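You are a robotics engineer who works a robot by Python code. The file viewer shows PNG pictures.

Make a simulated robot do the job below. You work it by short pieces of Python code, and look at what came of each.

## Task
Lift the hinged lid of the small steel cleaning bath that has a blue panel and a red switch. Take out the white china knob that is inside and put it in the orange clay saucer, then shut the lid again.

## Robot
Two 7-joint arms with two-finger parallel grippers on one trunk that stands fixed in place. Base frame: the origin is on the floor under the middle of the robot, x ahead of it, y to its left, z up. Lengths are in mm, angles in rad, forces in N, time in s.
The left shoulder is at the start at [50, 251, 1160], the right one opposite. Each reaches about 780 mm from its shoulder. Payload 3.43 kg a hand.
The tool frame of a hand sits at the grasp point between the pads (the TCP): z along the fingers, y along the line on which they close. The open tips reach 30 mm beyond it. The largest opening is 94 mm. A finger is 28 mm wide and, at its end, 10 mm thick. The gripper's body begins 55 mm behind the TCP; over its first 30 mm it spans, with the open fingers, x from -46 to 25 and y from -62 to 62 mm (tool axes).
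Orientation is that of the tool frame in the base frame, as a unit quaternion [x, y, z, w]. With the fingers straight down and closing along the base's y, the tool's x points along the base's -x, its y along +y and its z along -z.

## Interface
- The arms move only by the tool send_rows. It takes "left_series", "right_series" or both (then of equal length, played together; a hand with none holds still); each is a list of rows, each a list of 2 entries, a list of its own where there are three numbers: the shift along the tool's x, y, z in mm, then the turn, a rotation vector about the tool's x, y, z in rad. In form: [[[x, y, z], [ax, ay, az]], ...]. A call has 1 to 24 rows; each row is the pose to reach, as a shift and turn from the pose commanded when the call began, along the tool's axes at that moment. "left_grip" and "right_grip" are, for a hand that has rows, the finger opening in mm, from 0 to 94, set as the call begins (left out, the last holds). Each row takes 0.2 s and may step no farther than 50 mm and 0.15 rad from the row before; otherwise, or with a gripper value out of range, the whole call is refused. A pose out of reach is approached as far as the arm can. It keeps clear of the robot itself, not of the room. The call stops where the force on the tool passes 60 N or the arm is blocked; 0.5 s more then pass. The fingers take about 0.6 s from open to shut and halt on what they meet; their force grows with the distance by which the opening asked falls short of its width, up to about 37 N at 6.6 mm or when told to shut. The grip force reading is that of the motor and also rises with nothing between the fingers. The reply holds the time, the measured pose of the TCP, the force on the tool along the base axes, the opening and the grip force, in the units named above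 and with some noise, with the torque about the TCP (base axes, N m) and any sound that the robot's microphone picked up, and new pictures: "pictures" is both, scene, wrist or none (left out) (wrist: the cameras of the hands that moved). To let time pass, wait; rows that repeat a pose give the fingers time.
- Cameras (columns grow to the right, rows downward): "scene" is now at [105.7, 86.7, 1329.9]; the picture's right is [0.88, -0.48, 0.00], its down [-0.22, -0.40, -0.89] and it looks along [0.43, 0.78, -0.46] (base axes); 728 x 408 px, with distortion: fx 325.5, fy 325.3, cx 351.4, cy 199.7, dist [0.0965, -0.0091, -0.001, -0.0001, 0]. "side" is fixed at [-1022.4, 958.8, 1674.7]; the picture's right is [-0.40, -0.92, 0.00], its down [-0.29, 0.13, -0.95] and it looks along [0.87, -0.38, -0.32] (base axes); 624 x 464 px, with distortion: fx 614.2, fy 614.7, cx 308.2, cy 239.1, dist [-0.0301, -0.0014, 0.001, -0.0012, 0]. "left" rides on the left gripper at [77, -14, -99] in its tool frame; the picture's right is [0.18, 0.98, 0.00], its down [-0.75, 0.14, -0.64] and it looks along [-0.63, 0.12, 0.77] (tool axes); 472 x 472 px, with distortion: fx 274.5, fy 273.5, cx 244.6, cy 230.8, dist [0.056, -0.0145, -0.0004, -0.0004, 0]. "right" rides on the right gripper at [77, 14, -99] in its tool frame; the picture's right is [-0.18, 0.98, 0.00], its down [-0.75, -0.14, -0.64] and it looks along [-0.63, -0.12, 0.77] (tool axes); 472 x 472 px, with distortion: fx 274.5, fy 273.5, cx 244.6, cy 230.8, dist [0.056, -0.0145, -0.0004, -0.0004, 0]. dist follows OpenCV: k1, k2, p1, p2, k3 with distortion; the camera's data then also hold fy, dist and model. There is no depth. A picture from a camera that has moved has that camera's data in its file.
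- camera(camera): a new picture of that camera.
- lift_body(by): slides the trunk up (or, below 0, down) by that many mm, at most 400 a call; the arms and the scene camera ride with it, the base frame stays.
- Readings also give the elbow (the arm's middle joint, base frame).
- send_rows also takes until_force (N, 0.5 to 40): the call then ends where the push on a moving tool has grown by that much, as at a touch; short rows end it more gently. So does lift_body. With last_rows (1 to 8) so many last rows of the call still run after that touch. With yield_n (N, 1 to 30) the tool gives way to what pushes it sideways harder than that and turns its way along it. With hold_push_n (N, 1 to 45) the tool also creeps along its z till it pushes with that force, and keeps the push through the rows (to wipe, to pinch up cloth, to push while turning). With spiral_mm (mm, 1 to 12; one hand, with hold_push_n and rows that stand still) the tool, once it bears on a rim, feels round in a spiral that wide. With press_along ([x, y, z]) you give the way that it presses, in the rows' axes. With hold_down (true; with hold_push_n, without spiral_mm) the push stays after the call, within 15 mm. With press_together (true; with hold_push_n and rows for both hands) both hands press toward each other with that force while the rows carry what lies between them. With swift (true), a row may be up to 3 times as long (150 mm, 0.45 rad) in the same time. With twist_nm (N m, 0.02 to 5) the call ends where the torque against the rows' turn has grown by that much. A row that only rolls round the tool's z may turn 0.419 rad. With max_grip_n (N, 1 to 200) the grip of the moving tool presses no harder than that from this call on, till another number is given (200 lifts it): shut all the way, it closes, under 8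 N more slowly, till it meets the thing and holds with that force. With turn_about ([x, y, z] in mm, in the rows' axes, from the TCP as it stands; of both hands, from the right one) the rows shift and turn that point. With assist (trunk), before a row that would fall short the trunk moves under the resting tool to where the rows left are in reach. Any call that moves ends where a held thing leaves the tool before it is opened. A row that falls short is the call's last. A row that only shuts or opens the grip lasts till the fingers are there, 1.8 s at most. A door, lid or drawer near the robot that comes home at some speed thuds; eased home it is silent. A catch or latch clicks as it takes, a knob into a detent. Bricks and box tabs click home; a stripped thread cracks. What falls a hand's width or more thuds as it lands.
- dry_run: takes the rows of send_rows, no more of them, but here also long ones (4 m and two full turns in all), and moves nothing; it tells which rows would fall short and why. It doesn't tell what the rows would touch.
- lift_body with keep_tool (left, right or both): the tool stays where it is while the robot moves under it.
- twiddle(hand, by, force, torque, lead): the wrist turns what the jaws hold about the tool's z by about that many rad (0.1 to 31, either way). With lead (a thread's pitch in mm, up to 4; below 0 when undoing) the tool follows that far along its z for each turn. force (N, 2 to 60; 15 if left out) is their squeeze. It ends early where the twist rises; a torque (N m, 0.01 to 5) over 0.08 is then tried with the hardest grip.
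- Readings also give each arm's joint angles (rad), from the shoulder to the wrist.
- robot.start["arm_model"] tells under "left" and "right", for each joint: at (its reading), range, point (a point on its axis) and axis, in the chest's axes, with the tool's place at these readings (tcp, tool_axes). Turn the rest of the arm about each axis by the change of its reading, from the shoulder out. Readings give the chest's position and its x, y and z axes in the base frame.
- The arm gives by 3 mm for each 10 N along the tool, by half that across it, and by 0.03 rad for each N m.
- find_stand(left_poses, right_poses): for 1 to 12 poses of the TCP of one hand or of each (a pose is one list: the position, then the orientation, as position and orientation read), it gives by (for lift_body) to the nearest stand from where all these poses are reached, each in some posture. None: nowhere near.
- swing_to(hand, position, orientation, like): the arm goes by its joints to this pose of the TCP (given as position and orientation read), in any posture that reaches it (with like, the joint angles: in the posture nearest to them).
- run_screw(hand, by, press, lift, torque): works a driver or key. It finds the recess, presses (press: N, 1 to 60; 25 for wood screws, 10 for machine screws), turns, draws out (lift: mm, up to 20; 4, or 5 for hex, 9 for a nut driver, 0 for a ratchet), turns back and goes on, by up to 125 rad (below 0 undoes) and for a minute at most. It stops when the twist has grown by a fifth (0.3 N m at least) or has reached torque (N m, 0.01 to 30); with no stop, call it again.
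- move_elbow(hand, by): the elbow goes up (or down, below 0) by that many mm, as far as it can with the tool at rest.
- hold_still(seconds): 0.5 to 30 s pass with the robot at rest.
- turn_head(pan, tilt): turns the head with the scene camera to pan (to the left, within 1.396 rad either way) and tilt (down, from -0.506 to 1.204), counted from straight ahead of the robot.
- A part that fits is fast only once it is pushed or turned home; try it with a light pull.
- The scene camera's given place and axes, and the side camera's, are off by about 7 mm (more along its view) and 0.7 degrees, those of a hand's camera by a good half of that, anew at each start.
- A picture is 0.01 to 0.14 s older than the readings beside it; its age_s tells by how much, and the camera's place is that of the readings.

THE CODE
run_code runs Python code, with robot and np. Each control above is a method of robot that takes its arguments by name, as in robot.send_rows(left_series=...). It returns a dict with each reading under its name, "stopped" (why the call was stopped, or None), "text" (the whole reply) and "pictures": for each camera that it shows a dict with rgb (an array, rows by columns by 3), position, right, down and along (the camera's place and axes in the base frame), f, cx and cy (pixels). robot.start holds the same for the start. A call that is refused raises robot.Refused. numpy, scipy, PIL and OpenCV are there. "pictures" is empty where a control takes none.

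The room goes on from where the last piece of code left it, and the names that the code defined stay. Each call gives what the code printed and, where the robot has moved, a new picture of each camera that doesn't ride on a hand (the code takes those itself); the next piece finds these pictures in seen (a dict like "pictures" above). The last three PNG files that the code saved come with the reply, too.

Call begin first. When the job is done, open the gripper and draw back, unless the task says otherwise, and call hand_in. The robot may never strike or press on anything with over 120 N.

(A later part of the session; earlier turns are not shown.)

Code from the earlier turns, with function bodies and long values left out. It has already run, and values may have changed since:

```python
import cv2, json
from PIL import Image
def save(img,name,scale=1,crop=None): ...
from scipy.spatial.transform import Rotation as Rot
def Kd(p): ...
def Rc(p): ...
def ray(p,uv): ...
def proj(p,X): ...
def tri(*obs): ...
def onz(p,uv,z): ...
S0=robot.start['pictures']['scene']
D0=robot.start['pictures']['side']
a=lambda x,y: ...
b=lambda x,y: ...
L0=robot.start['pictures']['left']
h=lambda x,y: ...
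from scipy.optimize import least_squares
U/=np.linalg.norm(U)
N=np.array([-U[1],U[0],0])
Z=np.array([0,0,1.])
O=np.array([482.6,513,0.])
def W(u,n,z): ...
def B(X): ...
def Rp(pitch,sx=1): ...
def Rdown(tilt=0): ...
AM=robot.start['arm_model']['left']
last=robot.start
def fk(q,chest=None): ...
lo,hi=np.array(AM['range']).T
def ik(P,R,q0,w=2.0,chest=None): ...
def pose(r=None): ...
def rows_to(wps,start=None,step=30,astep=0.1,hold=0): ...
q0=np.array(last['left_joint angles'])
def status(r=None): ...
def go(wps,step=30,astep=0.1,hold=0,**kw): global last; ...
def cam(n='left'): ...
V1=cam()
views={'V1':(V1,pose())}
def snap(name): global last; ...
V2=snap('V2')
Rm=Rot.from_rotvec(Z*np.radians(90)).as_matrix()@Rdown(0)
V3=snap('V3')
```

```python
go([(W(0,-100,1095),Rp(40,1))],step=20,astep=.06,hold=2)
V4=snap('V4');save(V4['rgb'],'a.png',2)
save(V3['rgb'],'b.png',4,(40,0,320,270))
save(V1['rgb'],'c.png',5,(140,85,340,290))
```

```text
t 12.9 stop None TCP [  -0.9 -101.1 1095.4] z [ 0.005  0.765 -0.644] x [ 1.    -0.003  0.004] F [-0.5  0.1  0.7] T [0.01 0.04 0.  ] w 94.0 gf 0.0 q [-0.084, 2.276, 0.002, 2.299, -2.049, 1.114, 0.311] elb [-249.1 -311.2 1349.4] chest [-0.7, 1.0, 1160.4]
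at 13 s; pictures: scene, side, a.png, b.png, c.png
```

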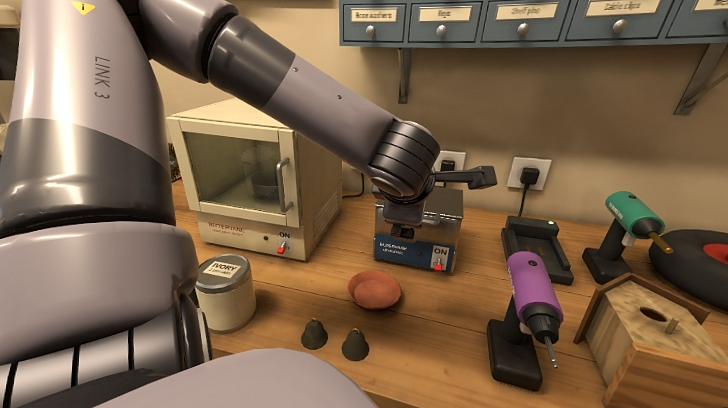

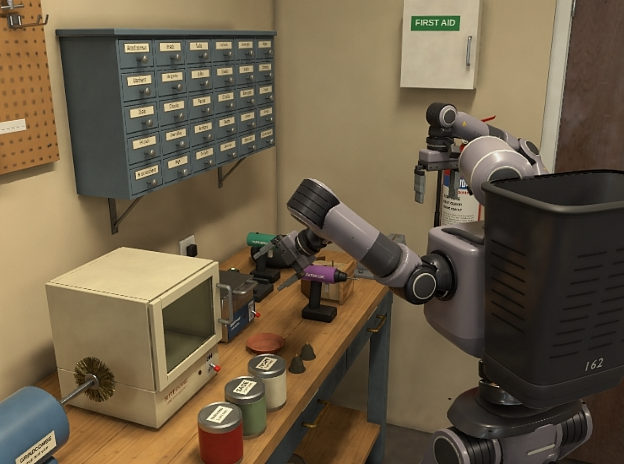

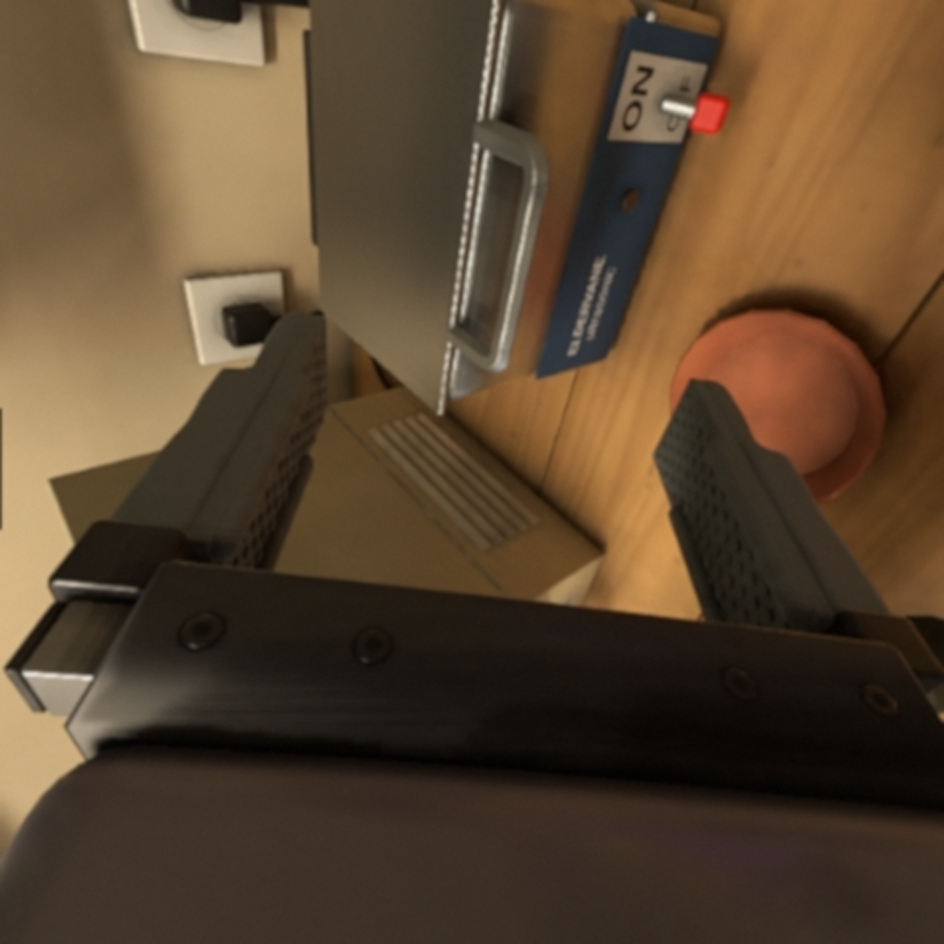

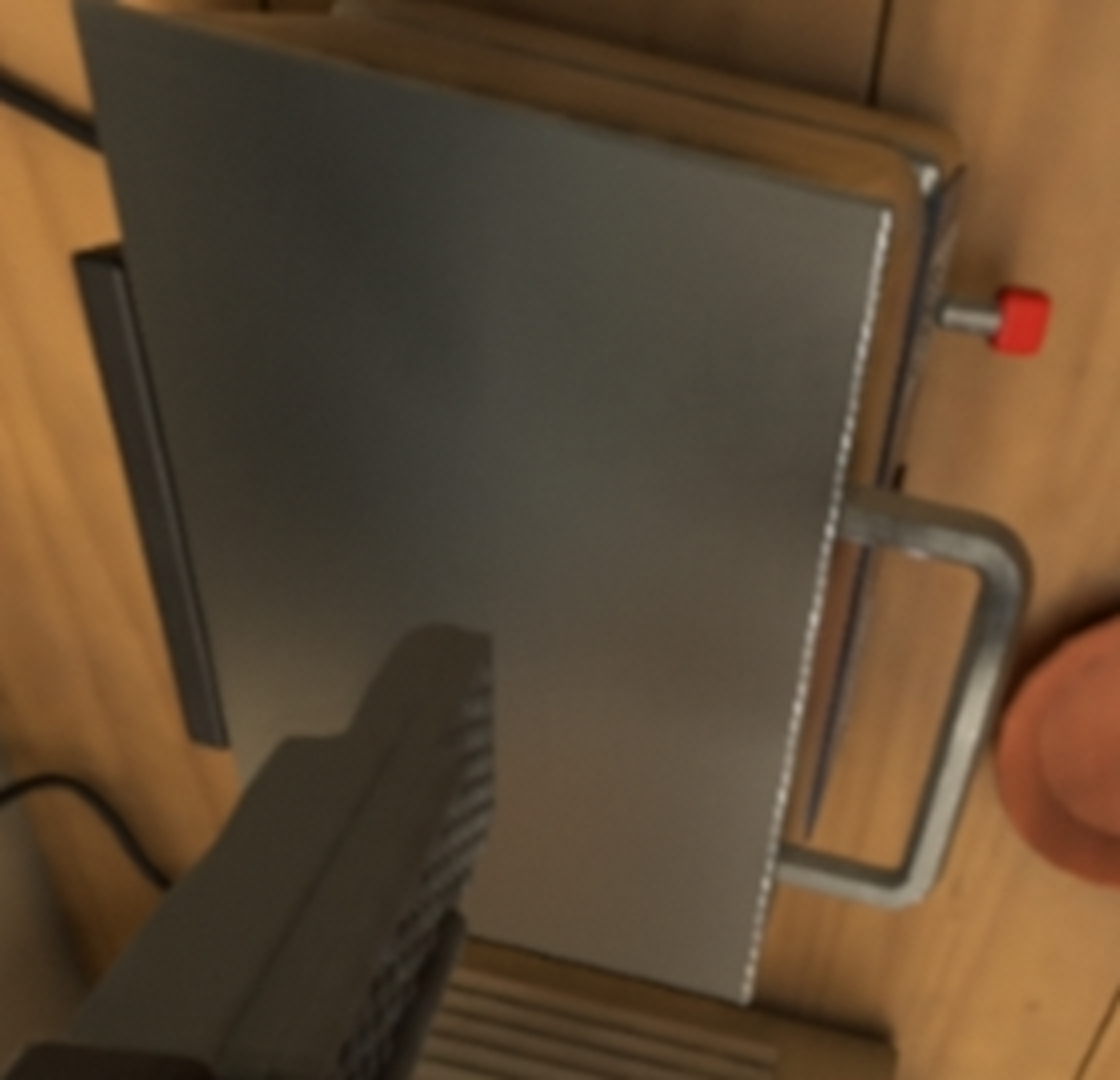

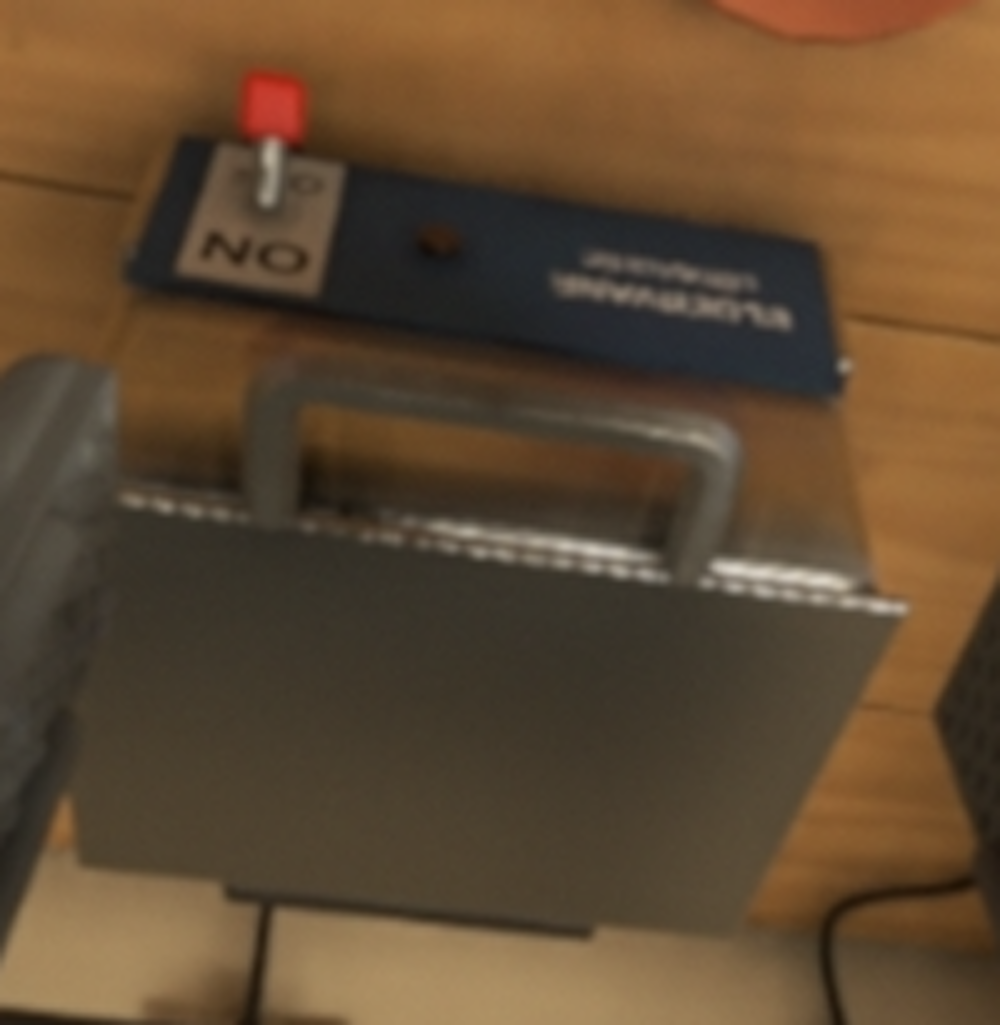

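```python
c3=lambda x,y:(40+(x+.5)/4-.5,(y+.5)/4-.5)
c1=lambda x,y:(140+(x+.5)/5-.5,85+(y+.5)/5-.5)
cams={'L0':L0,'V1':V1,'V2':V2,'V3':V3,'V4':V4,'S':S0,'D':D0}
obs={
'switch':{'L0':h(590,395),'V1':c1(274,108),'V2':h(387,256),'V3':c3(1021,322),'V4':h(709,114),'S':a(591,638),'D':b(390,378)},
'lamp':{'V1':c1(440,242),'V2':h(455,303),'V4':h(630,200),'S':a(497,572)},
'FL':{'L0':h(751,404),'V1':c1(906,607),'V2':h(610,487),'V3':c3(748,1002),'V4':h(441,414),'S':a(277,322)},
'FR':{'L0':h(591,477),'V2':h(313,447),'V3':c3(887,210),'S':a(714,385),'D':b(375,222)},
'BR':{'L0':h(640,541),'V1':c1(76,862),'V2':h(331,505),'S':a(714,251)},
'BL':{'V1':c1(738,932),'V2':h(556,532),'S':a(332,207)},
'hingeR':{'V1':c1(226,895),'V3':c3(98,262),'V4':h(306,32)},
'hingeL':{'V1':c1(592,935),'V3':c3(208,742),'V4':h(315,243),'S':a(412,211)},
'hR':{'V1':c1(281,388),'V2':h(386,434),'V3':c3(998,556),'V4':h(532,158)},
'hL':{'V1':c1(713,440),'V2':h(540,455),'V3':c3(915,885),'V4':h(497,362)},
'pR':{'V1':c1(272,520),'V3':c3(838,512),'V4':h(482,134)},
'pL':{'V1':c1(682,577),'V3':c3(778,864),'V4':h(453,336)},
'blueTL':{'V1':c1(836,395),'V2':h(605,380),'V4':h(537,378),'S':a(279,467)},
'blueTR':{'V1':c1(128,283),'V2':h(334,337),'V4':h(627,18),'S':a(671,533)},
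'blueBL':{'V1':c1(820,243),'V2':h(609,285),'V4':h(607,357)},
'blueBR':{'V1':c1(183,138),'V2':h(353,241),'V4':h(719,38)},
'sock1':{'V2':h(566,598),'V4':h(184,279),'S':(377.5,144)},
'boxFR':{'V1':h(866,221),'V2':h(889,267),'V3':h(527,522),'V4':h(603,551),'S':(307,261)},
'led':{'L0':h(519,574),'V1':h(66,441),'V2':h(110,399),'S':(550.5,222.5)},
}
def corr(p,d):
    q=dict(p);R=Rc(p);q['position']=np.array(p['position'])+R@d[:3];R2=R@Rot.from_rotvec(d[3:6]).as_matrix()
    q['right'],q['down'],q['along']=R2.T;return q
names=list(obs)
X0=np.array([tri(*[(cams[c],uv) for c,uv in obs[n].items()])[0] for n in names])
def res(x,pr=False):
    dl,ds,dd=x[:6],x[6:12],x[12:18];X=x[18:].reshape(-1,3);out=[]
    cc={k:corr(p,ds if k=='S' else dd if k=='D' else dl) for k,p in cams.items()}
    for n,Xi in zip(names,X):
        e={c:(proj(cc[c],Xi)[0]-uv) for c,uv in obs[n].items()}
        if pr: print(n,B(Xi),{c:round(float(np.linalg.norm(v)),1) for c,v in e.items()})
        for v in e.values(): out+=list(v/0.8)
    return np.r_[out,dl[:3]/3,dl[3:]/.006,ds[:3]/5,ds[3:]/.01,dd[:3]/5,dd[3:]/.01]
s=least_squares(res,np.r_[np.zeros(18),X0.ravel()],loss='soft_l1',x_scale='jac')
res(s.x,True);print(s.x[:18].reshape(3,6).round(4))
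dl,ds,dd=s.x[:6],s.x[6:12],s.x[12:18];PT=dict(zip(names,s.x[18:].reshape(-1,3)))
P,R=views['V4'][1]
for uv in [(326,318),(692,380),(655,455),(326,405)]:
    for nm,pp in (('raw',V4),('cor',corr(V4,dl))):
        o,v=ray(pp,h(*uv));o=R.T@(o-P);v=R.T@v;t=(30-o[2])/v[2];print(uv,nm,(o+t*v).round(1))
```

```text
switch [ 56.5 -12.3 913.9] {'L0': 0.7, 'V1': 0.6, 'V2': 1.3, 'V3': 0.6, 'V4': 0.5, 'S': 0.6, 'D': 0.3}
lamp [ 15.9   9.5 919.5] {'V1': 0.5, 'V2': 0.4, 'V4': 0.2, 'S': 0.3}
FL [ -83.1    9.6 1021.6] {'L0': 1.1, 'V1': 0.1, 'V2': 0.4, 'V3': 0.5, 'V4': 0.5, 'S': 0.5}
FR [  85.2   12.7 1021.4] {'L0': 0.4, 'V2': 6.2, 'V3': 0.4, 'S': 0.6, 'D': 0.4}
BR [  84.6  137.2 1020.8] {'L0': 0.8, 'V1': 0.6, 'V2': 0.5, 'S': 0.4}
BL [ -86.2  133.5 1020.2] {'V1': 0.2, 'V2': 0.2, 'S': 0.5}
hingeR [  48.5  144.1 1020.8] {'V1': 0.4, 'V3': 0.2, 'V4': 0.5}
hingeL [ -48.5  143.8 1019.8] {'V1': 0.4, 'V3': 0.2, 'V4': 0.6, 'S': 0.4}
hR [  40.3  -18.1 1021.6] {'V1': 0.2, 'V2': 1.6, 'V3': 0.6, 'V4': 1.0}
hL [ -35.3  -21.8 1021.2] {'V1': 0.2, 'V2': 0.5, 'V3': 0.2, 'V4': 0.7}
pR [  40.6   11.1 1021. ] {'V1': 1.2, 'V3': 0.3, 'V4': 1.0}
pL [ -38.1    8.8 1022.6] {'V1': 0.8, 'V3': 0.1, 'V4': 0.8}
blueTL [-78.    9.1 954.3] {'V1': 1.2, 'V2': 0.5, 'V4': 0.3, 'S': 0.5}
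blueTR [ 80.6  12.6 953.9] {'V1': 0.8, 'V2': 0.2, 'V4': 0.9, 'S': 0.7}
blueBL [-81.   11.7 884.6] {'V1': 0.2, 'V2': 0.9, 'V4': 0.8}
blueBR [ 81.5  14.2 885.2] {'V1': 0.8, 'V2': 0.6, 'V4': 0.6}
sock1 [-158.5  354.  1038.6] {'V2': 0.8, 'V4': 0.6, 'S': 0.2}
boxFR [-220.   -43.4  885.7] {'V1': 0.4, 'V2': 2.5, 'V3': 0.1, 'V4': 0.7, 'S': 0.9}
led [285.7 199.  939.6] {'L0': 0.3, 'V1': 0.7, 'V2': 0.4, 'S': 0.5}
[[-3.1669 -2.8107 -1.3622 -0.0001 -0.0067  0.0044]
 [-1.4071 -3.3777 -0.5859  0.0018  0.0063 -0.0039]
 [-0.7164 -0.1749 -0.2798  0.001  -0.0061 -0.0005]]
(326, 318) raw [ 10.2 -43.3  30. ]
(326, 318) cor [ 13.1 -47.6  30. ]
(692, 380) raw [10.2 53.1 30. ]
(692, 380) cor [12.4 48.2 30. ]
(655, 455) raw [-16.3  53.3  30. ]
(655, 455) cor [-13.9  48.2  30. ]
(326, 405) raw [-16.2 -43.4  30. ]
(326, 405) cor [-13.1 -48.   30. ]
at 13 s; pictures: none, as the robot has not moved
```

```python
Sc,Dc=corr(S0,ds),corr(D0,dd)
C=lambda p:corr(p,dl)
d=(PT['FR']-PT['FL'])+(PT['BR']-PT['BL'])+(PT['blueTR']-PT['blueTL']);d[2]=0
U=d/np.linalg.norm(d);N=np.array([-U[1],U[0],0]);O=(PT['FR']+PT['FL'])/2;O[2]=0
print(U,N,O)
for n in PT: print(n,B(PT[n]))
def T(*o):
    X,e=tri(*o);return B(X),e
print('drill button',T((Sc,(533,263)),(C(L0),h(441,439)),(Dc,b(610,181))))
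print('drill tip',T((Sc,(556,366)),(C(L0),h(339,313)),(Dc,b(795,237))))
print('cab corner',T((Sc,(339.5,45.5)),(Dc,(130.5,199))))
print('cab knob1',T((Sc,(370,30)),(Dc,(154,182))))
print('cab knob2',T((Sc,(440.5,30)),(Dc,(186,169))))
print('cab knob3',T((Sc,(522.5,29)),(Dc,(212,160))))
print('box top FR',T((Sc,(293,130)),(Dc,(219,262))))
print('saucer',T((Sc,a(272,748)),(Dc,b(421,487)),(C(L0),h(650,277)),(C(V3),h(664,372))))
print('shoulder',B([50,251,1160]))
q=np.array(last['left_joint angles'])
for th,p in [(0,25),(30,30),(60,35),(90,40),(105,40),(115,40)]:
    t=np.radians(th);bar=W(1,128-159*np.cos(t),1020+159*np.sin(t));R=Rp(p,1)
    q,e=ik(bar-15*R[:,2],R,q);print(th,B(bar),q.round(2),round(e,1),'elbow',B(fk(q)[2][3]),'wrist',B(fk(q)[2][5]))
```

```text
[ 0.70865481 -0.70555535  0.        ] [0.70555535 0.70865481 0.        ] [491.33168245 519.98806667   0.        ]
switch [ 54.9 -24.6 913.9]
lamp [ 14.8  -1.9 919.5]
FL [ -84.2    0.2 1021.6]
FR [  84.2   -0.2 1021.4]
BR [  86.2  124.4 1020.8]
BL [ -84.7  124.2 1020.2]
hingeR [  50.2  131.9 1020.8]
hingeL [ -46.8  133.7 1019.8]
hR [  38.7  -30.  1021.6]
hL [ -37.   -32.1 1021.2]
pR [  39.5   -0.8 1021. ]
pL [ -39.2   -1.5 1022.6]
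blueTL [-79.   -0.4 954.3]
blueTR [ 79.5  -0.2 953.9]
blueBL [-82.    2.3 884.6]
blueBR [ 80.5   1.5 885.2]
sock1 [-152.4  346.1 1038.6]
boxFR [-222.1  -50.   885.7]
led [288.5 182.  939.6]
drill button (array([ 171.8, -146.1, 1042.3]), [0.3, 1.8, 1.8])
drill tip (array([ 172.1, -288. , 1017.7]), [1.5, 1.7, 1.2])
cab corner (array([-211.8,  171.7, 1302.2]), [0.2, 0.2])
cab knob1 (array([-140.9,  151.4, 1330.7]), [0.5, 0.5])
cab knob2 (array([  -3.2,  146.2, 1333.3]), [2.9, 2.9])
cab knob3 (array([ 135. ,  147.3, 1332.1]), [3.2, 3.2])
box top FR (array([-220.7,  -69.2, 1179. ]), [2.5, 2.5])
saucer (array([ -57.1, -103.4,  895.1]), [1.1, 2.7, 2.9, 3.8])
shoulder [-123. -502. 1160.]
0 [   1.  -31. 1020.] [-0.58  2.21  0.08  2.14 -2.64  1.22  0.68] 0.0 elbow [-210.4 -252.6 1300.2] wrist [   1.  -216.7 1106.8]
30 [   1.    -9.7 1099.5] [-0.29  2.24  0.06  2.04 -2.28  1.07  0.32] 0.0 elbow [-236.8 -285.8 1332.8] wrist [   1.  -187.2 1202. ]
60 [   1.    48.5 1157.7] [-0.32  2.26  0.18  1.69 -1.93  0.96 -0.11] 0.0 elbow [-228.  -284.4 1336.4] wrist [   1.  -119.4 1275.3]
90 [   1.  128. 1179.] [-0.62  2.31  0.39  1.16 -1.6   0.91 -0.57] 0.1 elbow [-179.8 -254.1 1317.2] wrist [   1.   -29.  1310.8]
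105 [   1.   169.2 1173.6] [-0.83  2.36  0.5   0.87 -1.47  0.87 -0.76] 0.0 elbow [-145.6 -236.4 1295.1] wrist [   1.    12.1 1305.4]
115 [   1.   195.2 1164.1] [-1.    2.41  0.59  0.61 -1.36  0.86 -0.93] 0.0 elbow [-116.  -224.5 1270.4] wrist [   1.    38.2 1295.9]
at 13 s; pictures: none, as the robot has not moved
```

```python
bar0=W(1,-31,1021.4)
R=Rp(25,1)
go([(bar0-55*R[:,2],R)],step=12,astep=.04,hold=3,left_grip=34)
def intool(X,r=None):
    P,R=pose(r);return (R.T@(X-P)).round(1)
def overlay(p,pts,scale=2,crop=None,name='a.png'):
    img=p['rgb'];x0=y0=0
    if crop: x0,y0,x1,y1=crop;img=img[y0:y1,x0:x1]
    img=cv2.resize(img,None,fx=scale,fy=scale,interpolation=cv2.INTER_CUBIC).copy()
    if len(pts):
        for u,v in proj(p,np.array(pts)):
            if abs(u)<2000 and abs(v)<2000: cv2.circle(img,(int(round((u-x0+.5)*scale-.5)),int(round((v-y0+.5)*scale-.5))),3,(0,255,0),-1)
    Image.fromarray(img).save(name)
V=snap('V5');overlay(C(V),[PT[k] for k in ('hR','hL','pR','pL','FL','FR','BL','hingeL','hingeR')]+[bar0])
print(intool(bar0))
```

```text
t 15.0 stop None TCP [   2.   -81.8 1043.1] z [ 0.006  0.906 -0.423] x [ 1.    -0.006  0.001] F [0.1 0.1 0.4] T [-0.02 -0.04  0.01] w 34.1 gf 0.1 q [-0.466, 2.248, 0.047, 2.288, -2.592, 1.297, 0.712] elb [-215.8 -265.9 1316.5] chest [0.2, -0.7, 1158.6]
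[-1.3 -1.8 55.2]
at 15 s; pictures: scene, side, a.png
```

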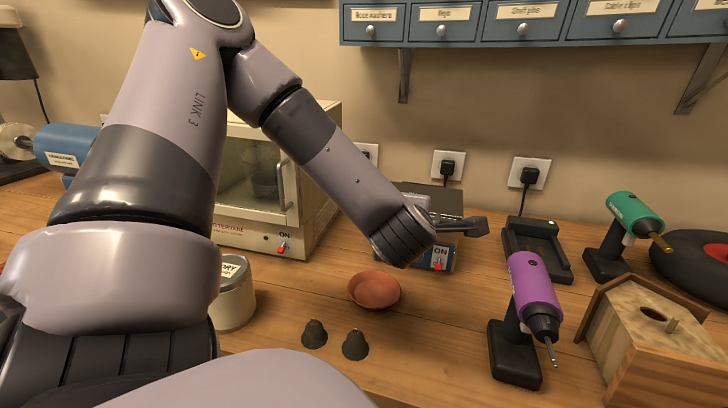

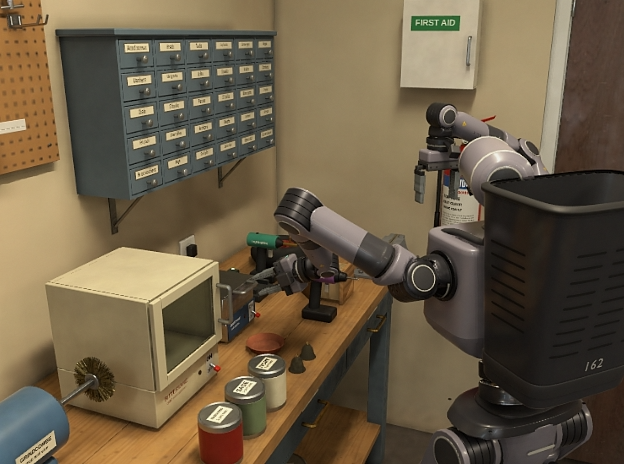

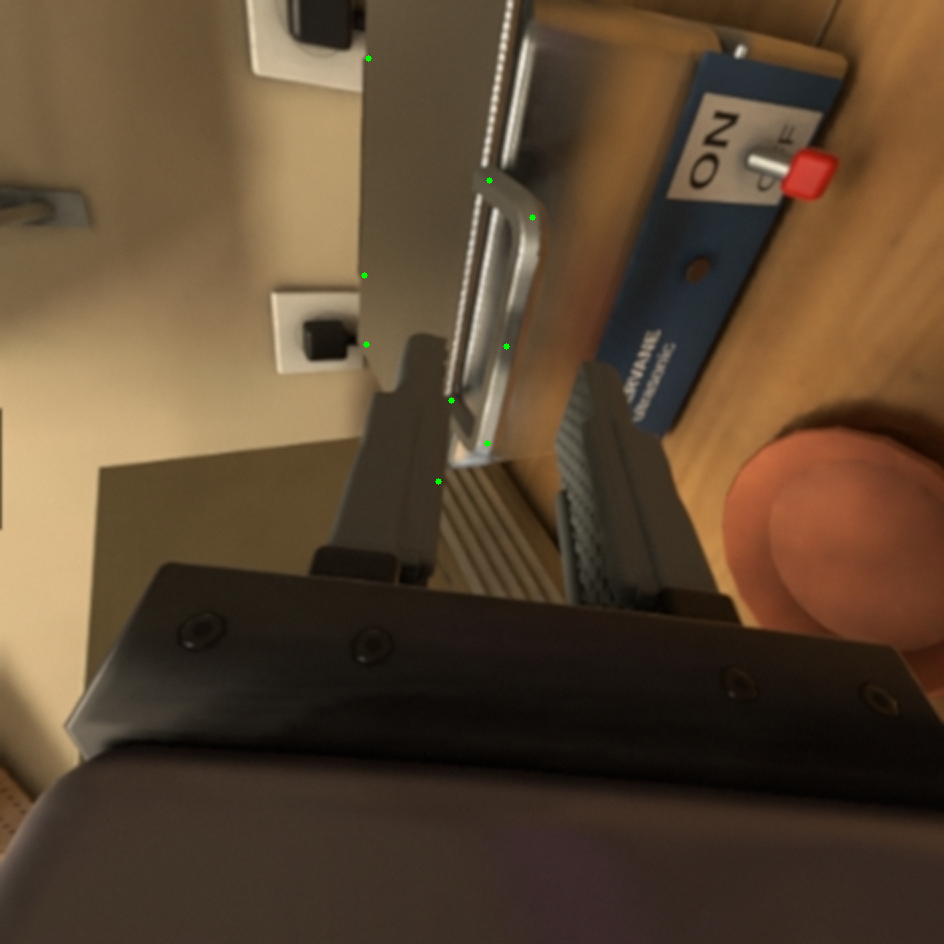

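```python
go([(bar0-16*R[:,2],R)],step=5,astep=.04,hold=2,until_force=4)
print(intool(bar0))
if not last['stopped']:
    last=robot.send_rows(left_series=[[[0,0,0],[0,0,0]]]*5,left_grip=15,max_grip_n=6);status()
V=snap('V6');overlay(C(V),[PT[k] for k in ('hR','hL','pR','pL','FL','FR','BL','hingeL','hingeR')]+[bar0])
print(intool(bar0))
```

```text
t 17.2 stop None TCP [   0.7  -45.  1030. ] z [-0.001  0.905 -0.425] x [1.    0.002 0.002] F [ 0.8 -0.  -0.5] T [0.01 0.01 0.  ] w 34.1 gf 0.1 q [-0.548, 2.225, 0.058, 2.147, -2.632, 1.211, 0.693] elb [-208.4 -256.  1305.1] chest [0.1, -0.7, 1158.6]
[ 0.3  1.8 16.3]
t 19.6 stop None TCP [   0.8  -45.2 1029.9] z [-0.001  0.905 -0.425] x [1.    0.002 0.002] F [-0.7 -0.7 -0.3] T [-0.01 -0.01  0.  ] w 15.1 gf 0.8 q [-0.548, 2.225, 0.058, 2.149, -2.632, 1.211, 0.693] elb [-208.4 -256.  1305.1] chest [0.1, -0.7, 1158.6]
[ 0.2  1.7 16.5]
at 20 s; pictures: scene, side, a.png
```

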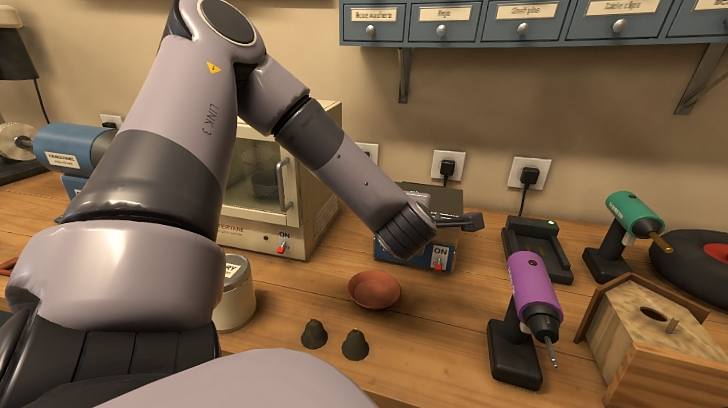

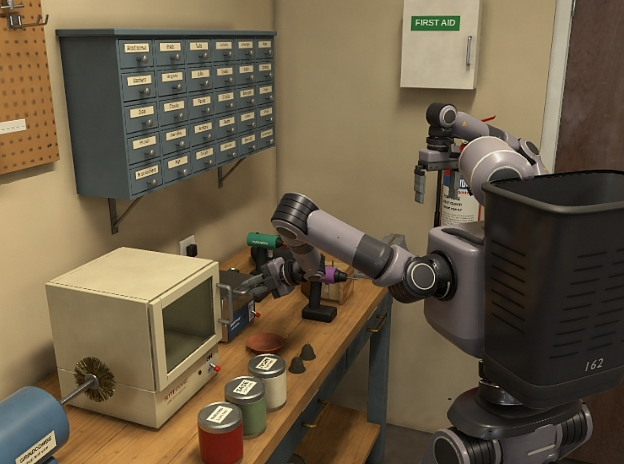

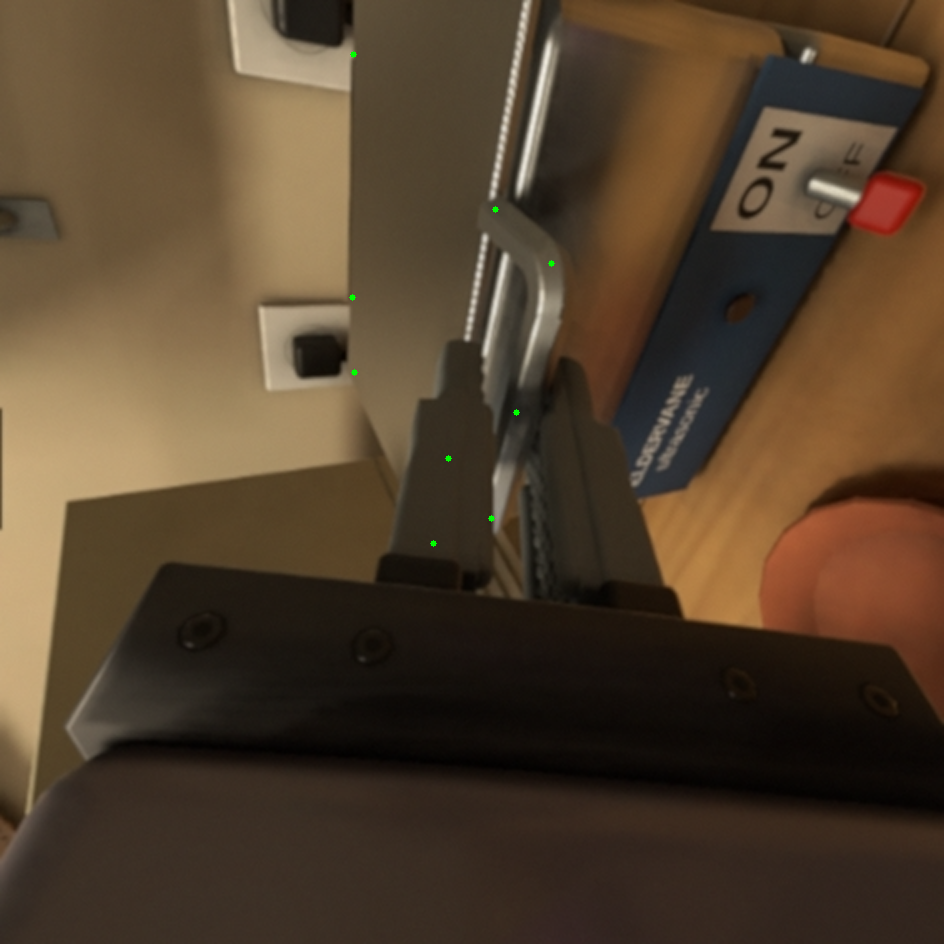

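```python
HN,HZ=128.,1020.
def lidpt(X,th):
    H=W(0,HN,HZ);return H+Rot.from_rotvec(-U*np.radians(th)).apply(X-H)
def pitch(th): return float(np.interp(th,[0,30,60,90,120],[25,30,38,44,44]))
def lidpose(th,depth=16):
    R=Rp(pitch(th),1);return lidpt(bar0,th)-depth*R[:,2],R
print(B(lidpt(bar0,30)))
go([lidpose(t) for t in np.arange(2,31,2)],hold=3,until_force=8)
V=snap('V7');overlay(C(V),[lidpt(PT[k],30) for k in ('hR','hL','pR','pL','FL','FR','BL','hingeL','hingeR')]+[lidpt(bar0,30),PT['switch'],PT['lamp'],PT['blueTR']])
```

```text
[   1.    -9.  1100.7]
t 23.7 stop None TCP [  -0.2  -22.3 1109.2] z [-0.003  0.869 -0.495] x [ 1.     0.003 -0.   ] F [ 0.5 -1.2  0.4] T [-0.01  0.04 -0.03] w 15.1 gf 0.7 q [-0.279, 2.299, 0.019, 2.039, -2.267, 1.025, 0.365] elb [-227.8 -292.8 1343.9] chest [0.1, -0.7, 1158.6]
at 24 s; pictures: scene, side, a.png
```

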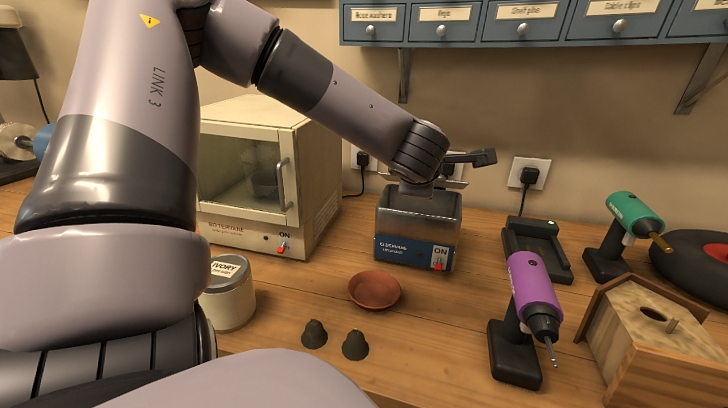

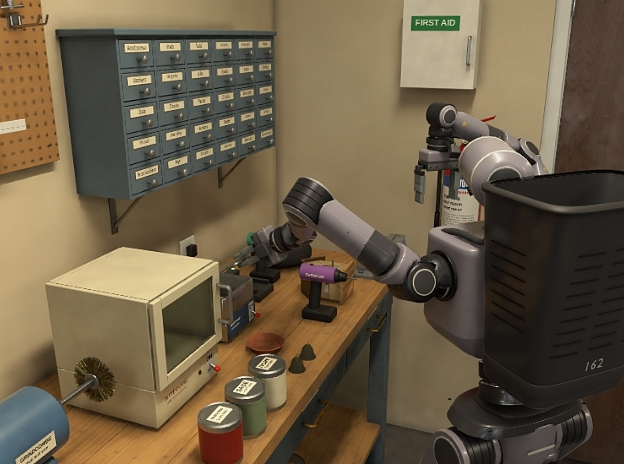

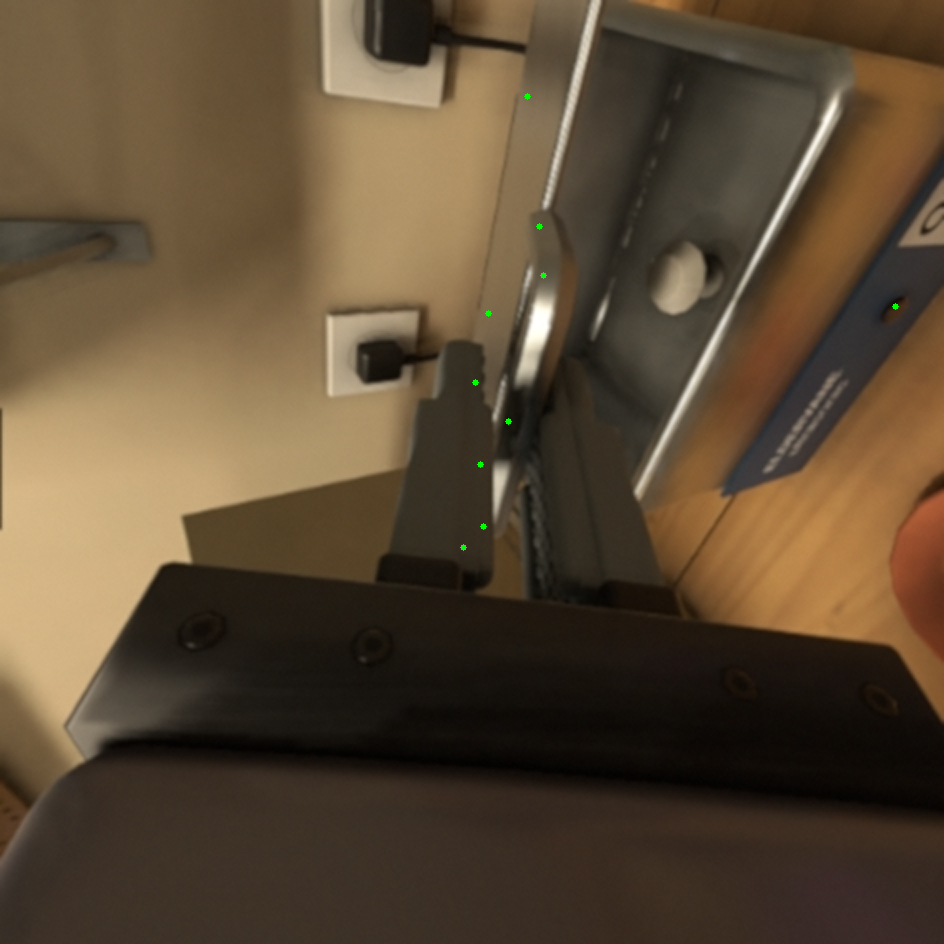

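```python
def show(th,name,scale=2,crop=None):
    V=snap(name);overlay(C(V),[lidpt(PT[k],th) for k in ('hR','hL','pR','pL','FL','FR','BL','BR')]+[lidpt(bar0,th),PT['switch'],PT['lamp'],PT['blueTR']],scale,crop)
go([lidpose(t) for t in np.arange(32,71,2)],hold=3,until_force=8)
show(70,'V8')
```

```text
t 29.0 stop None TCP [   2.4   62.8 1178.6] z [-0.001  0.763 -0.647] x [ 1.    -0.002 -0.004] F [-0.1  0.3 -0.2] T [-0.01 -0.03  0.01] w 14.8 gf 0.1 q [-0.401, 2.321, 0.206, 1.48, -1.669, 0.916, -0.354] elb [-205.3 -275.7 1341.6] chest [0.1, -0.6, 1160.7]
at 29 s; pictures: scene, side, a.png
```

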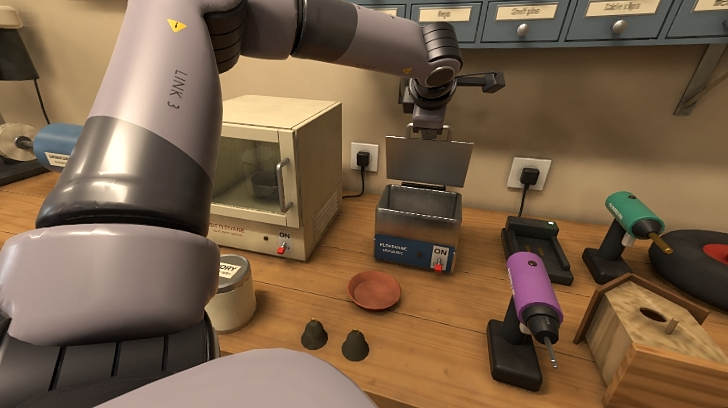

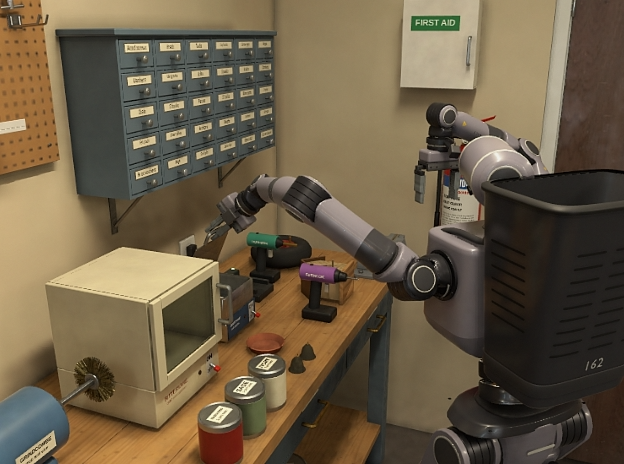

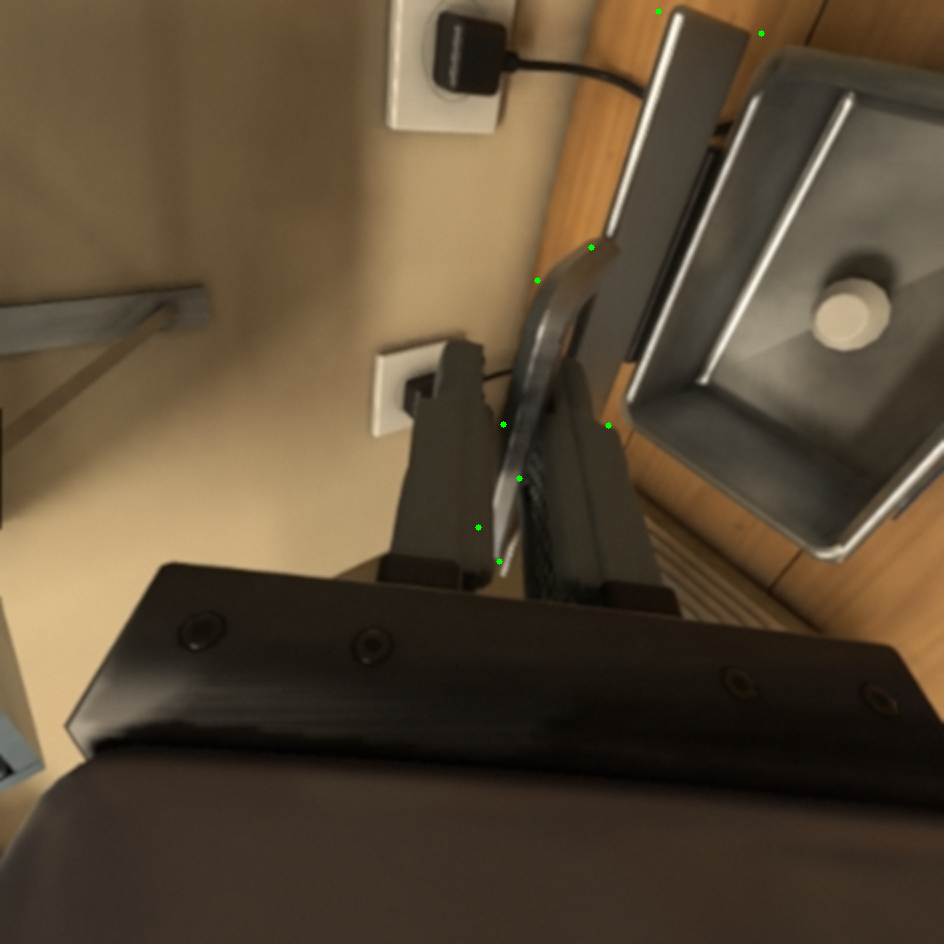

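```python
save(seen['scene']['rgb'],'a.png',7,(370,110,490,240))
save(views['V8'][0]['rgb'],'b.png',4,(220,0,400,300))
V8=C(views['V8'][0]);V7=C(views['V7'][0])
def lp(X,hn,hz,th):
    H=W(0,hn,hz);return H+Rot.from_rotvec(-U*np.radians(th)).apply(X-H)
o8={'FR':h(680,9),'BR':h(748,35),'hR':h(553,293),'pR':h(606,247)}
def f(x):
    return np.concatenate([proj(V8,lp(PT[k],*x))[0]-uv for k,uv in o8.items()])
s=least_squares(f,[128,1020,70]);print(s.x,s.fun.round(1))
print('knob top',T((V7,h(676,278)),(V8,h(845,316))))
```

```text
[ 131.44207552 1019.00777252   66.66896649] [-2.4  2.7  1.2 -2.2  2.6 -1.4 -1.5  3. ]
knob top (array([ -1.6,  66.6, 964.4]), [0.5, 0.5])
at 29 s; pictures: a.png, b.png
```

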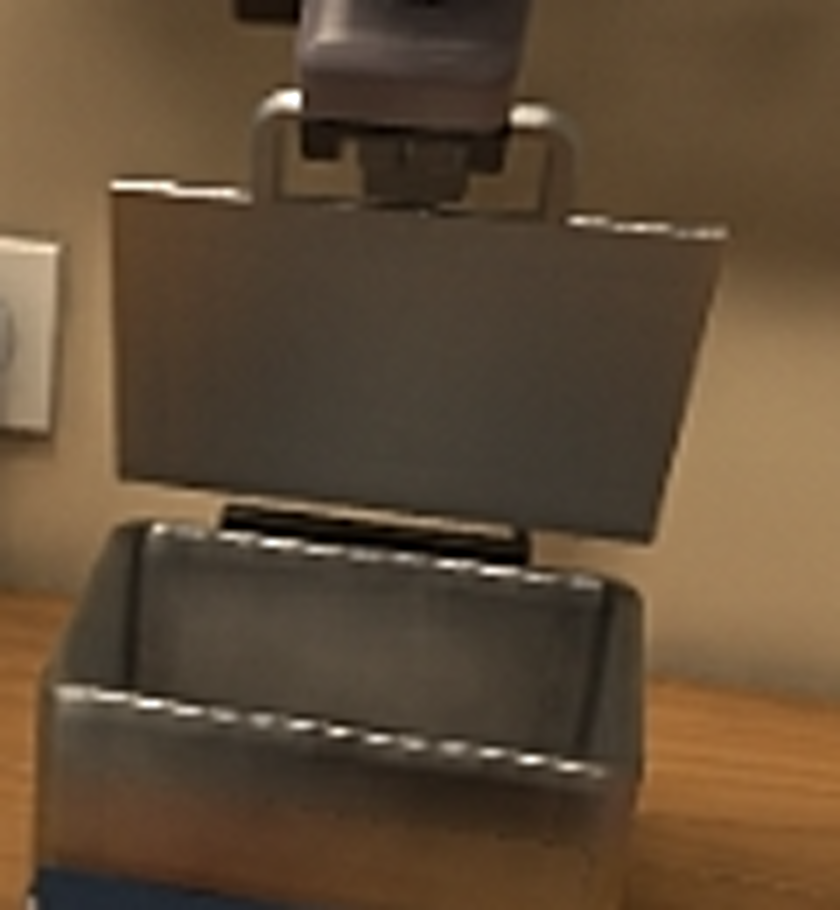

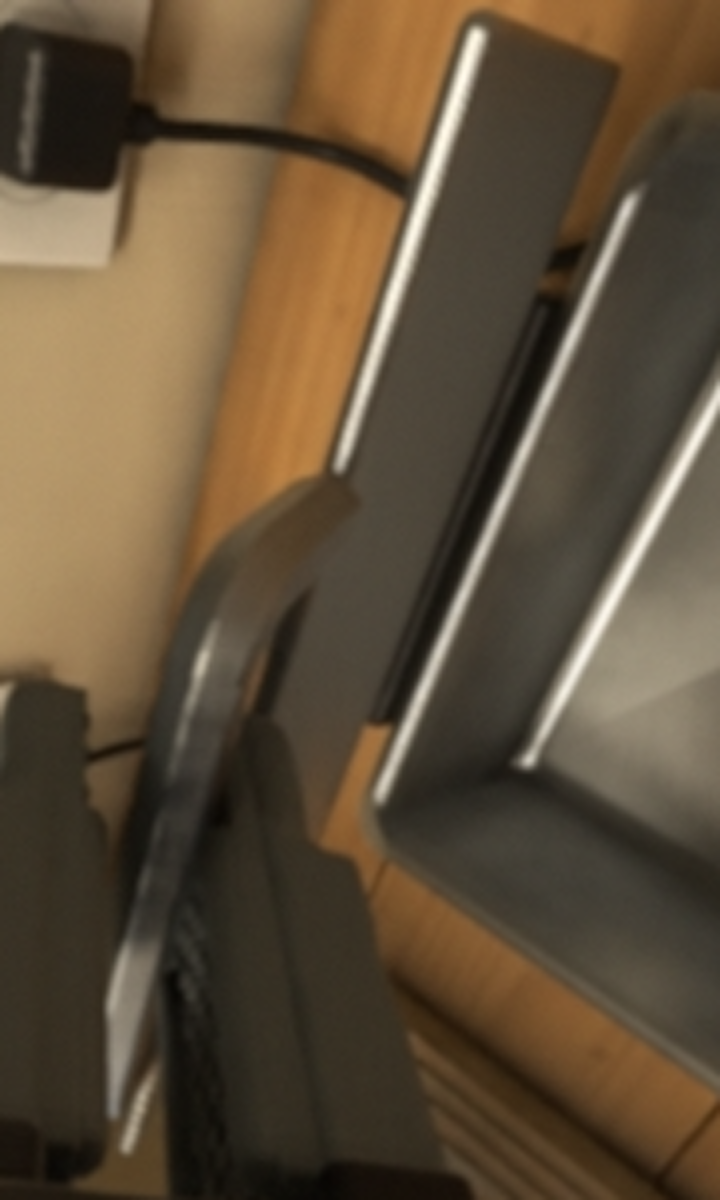

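```python
S8=corr(seen['scene'],ds)
s8=lambda x,y:(370+(x+.5)/7-.5,110+(y+.5)/7-.5)
oS={'FL':s8(110,184),'FR':s8(726,233),'BL':s8(119,477),'BR':s8(654,544),'hL':s8(272,108),'hR':s8(556,121)}
def f(x):
    return np.concatenate([proj(V8,lp(PT[k],*x))[0]-uv for k,uv in o8.items()]+[2*(proj(S8,lp(PT[k],*x))[0]-uv) for k,uv in oS.items()])
s=least_squares(f,[128,1020,70]);print(s.x,s.fun.round(1))
print('bar in tool',intool(lp(bar0,*s.x)), B(lp(bar0,*s.x)))
for k in ('FR','BR','hR'): print(k,T((S8,oS[k]),(V8,o8[k])),B(lp(PT[k],*s.x)))
```

```text
[ 131.98101298 1020.55219069   66.73918791] [-2.6  2.5  1.6 -2.2  1.6  0.  -2.   4.1  0.6  0.5 -2.8 -0.5 -0.3  0.8
 -0.7 -1.4  1.1 -0.   0.4  3.1]
bar in tool [-1.4  2.5  9.4] [   1.    68.4 1170.6]
FR (array([  85.8,   79.6, 1142.4]), [0.8, 0.8]) [  84.2   80.6 1142.3]
BR (array([  86.1,  130.8, 1025.5]), [1.2, 1.2]) [  86.2  129.2 1027.6]
hR (array([  38.6,   68.2, 1172.4]), [0.9, 0.9]) [  38.7   69.  1169.8]
at 29 s; pictures: none, as the robot has not moved
```

```python
HN,HZ=132.,1020.3
go([lidpose(t,13) for t in np.arange(70,86.1,2)],hold=3,until_force=6)
last=robot.send_rows(left_series=[[[0,0,0],[0,0,0]]]*8,left_grip=0,max_grip_n=3);status()
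show(86,'V9')
```

```text
t 31.9 stop None TCP [  -0.6  111.1 1192.9] z [ 0.004  0.733 -0.68 ] x [1.    0.    0.005] F [ 0.4 -1.4  1.3] T [0.01 0.01 0.04] w 14.9 gf 0.1 q [-0.6, 2.351, 0.332, 1.131, -1.461, 0.918, -0.639] elb [-172.  -258.3 1324.7] chest [0.1, -0.7, 1160.7]
t 34.2 stop None TCP [  -0.8  111.1 1192.4] z [-0.     0.733 -0.68 ] x [ 1.    -0.002 -0.002] F [-1.1  0.1 -0.5] T [-0.01  0.19 -0.18] w 9.5 gf 20.3 q [-0.6, 2.351, 0.332, 1.133, -1.461, 0.918, -0.646] elb [-172.  -258.3 1324.7] chest [0.1, -0.6, 1160.7]
at 34 s; pictures: scene, side, a.png
```

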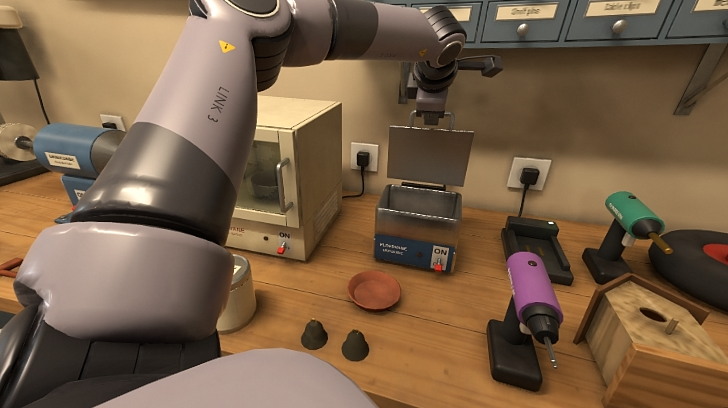

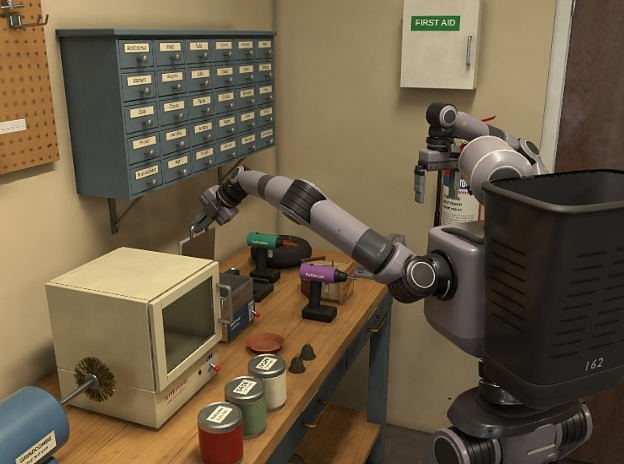

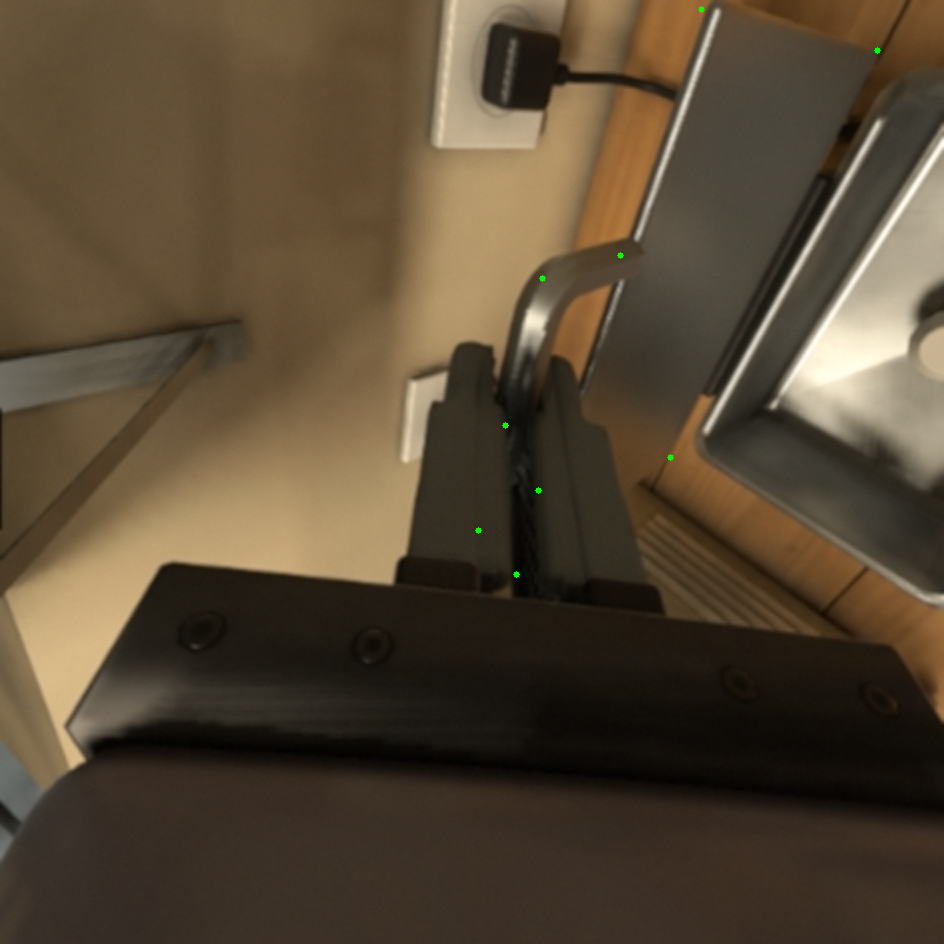

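```python
last=robot.hold_still(seconds=1.5);status();print(last['text'])
```

```text
t 35.8 stop None TCP [  -0.8  111.1 1192.4] z [ 0.     0.732 -0.681] x [ 1.    -0.002 -0.002] F [ 0.7 -0.7 -0.7] T [-0.01  0.2  -0.19] w 9.5 gf 20.3 q [-0.6, 2.351, 0.332, 1.133, -1.461, 0.918, -0.646] elb [-172.  -258.3 1324.7] chest [0.1, -0.6, 1160.7]
time: 35.8
left_position: [569.2, 599.3, 1192.4]
left_orientation: [0.847, -0.351, 0.152, -0.369]
left_ft_force: [0.0, -1.0, -0.7]
left_mean force: [0.02, 0.07, -0.01]
left_wrist_torque: [0.13, 0.15, -0.19]
left_gripper_width: 9.5
left_finger_force: 20.3
left_joint angles: [-0.6, 2.351, 0.332, 1.133, -1.461, 0.918, -0.646]
left_elbow: [187.2, 458.3, 1324.7]
right_position: [274.5, 43.7, 1296.6]
right_orientation: [0.0, 1.0, 0.0, 0.0]
right_ft_force: [-0.1, -0.2, -0.6]
right_mean force: [0.19, -0.03, 0.24]
right_wrist_torque: [0.02, 0.0, -0.02]
right_gripper_width: 94.0
right_finger_force: 0.1
right_joint angles: [2.299, -0.051, -1.241, 1.276, -0.895, 1.974, -1.545]
right_elbow: [269.1, -215.2, 1364.3]
trunk travel left (down, up): [-375.0, 57.0]
chest position: [0.1, -0.6, 1160.7]
chest axes: [[1.0, 0.0, 0.0], [0.0, 1.0, 0.0], [0.0, 0.0, 1.0]]
head pan, tilt: [1.072, 0.475]
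at 36 s; pictures: scene, side
```

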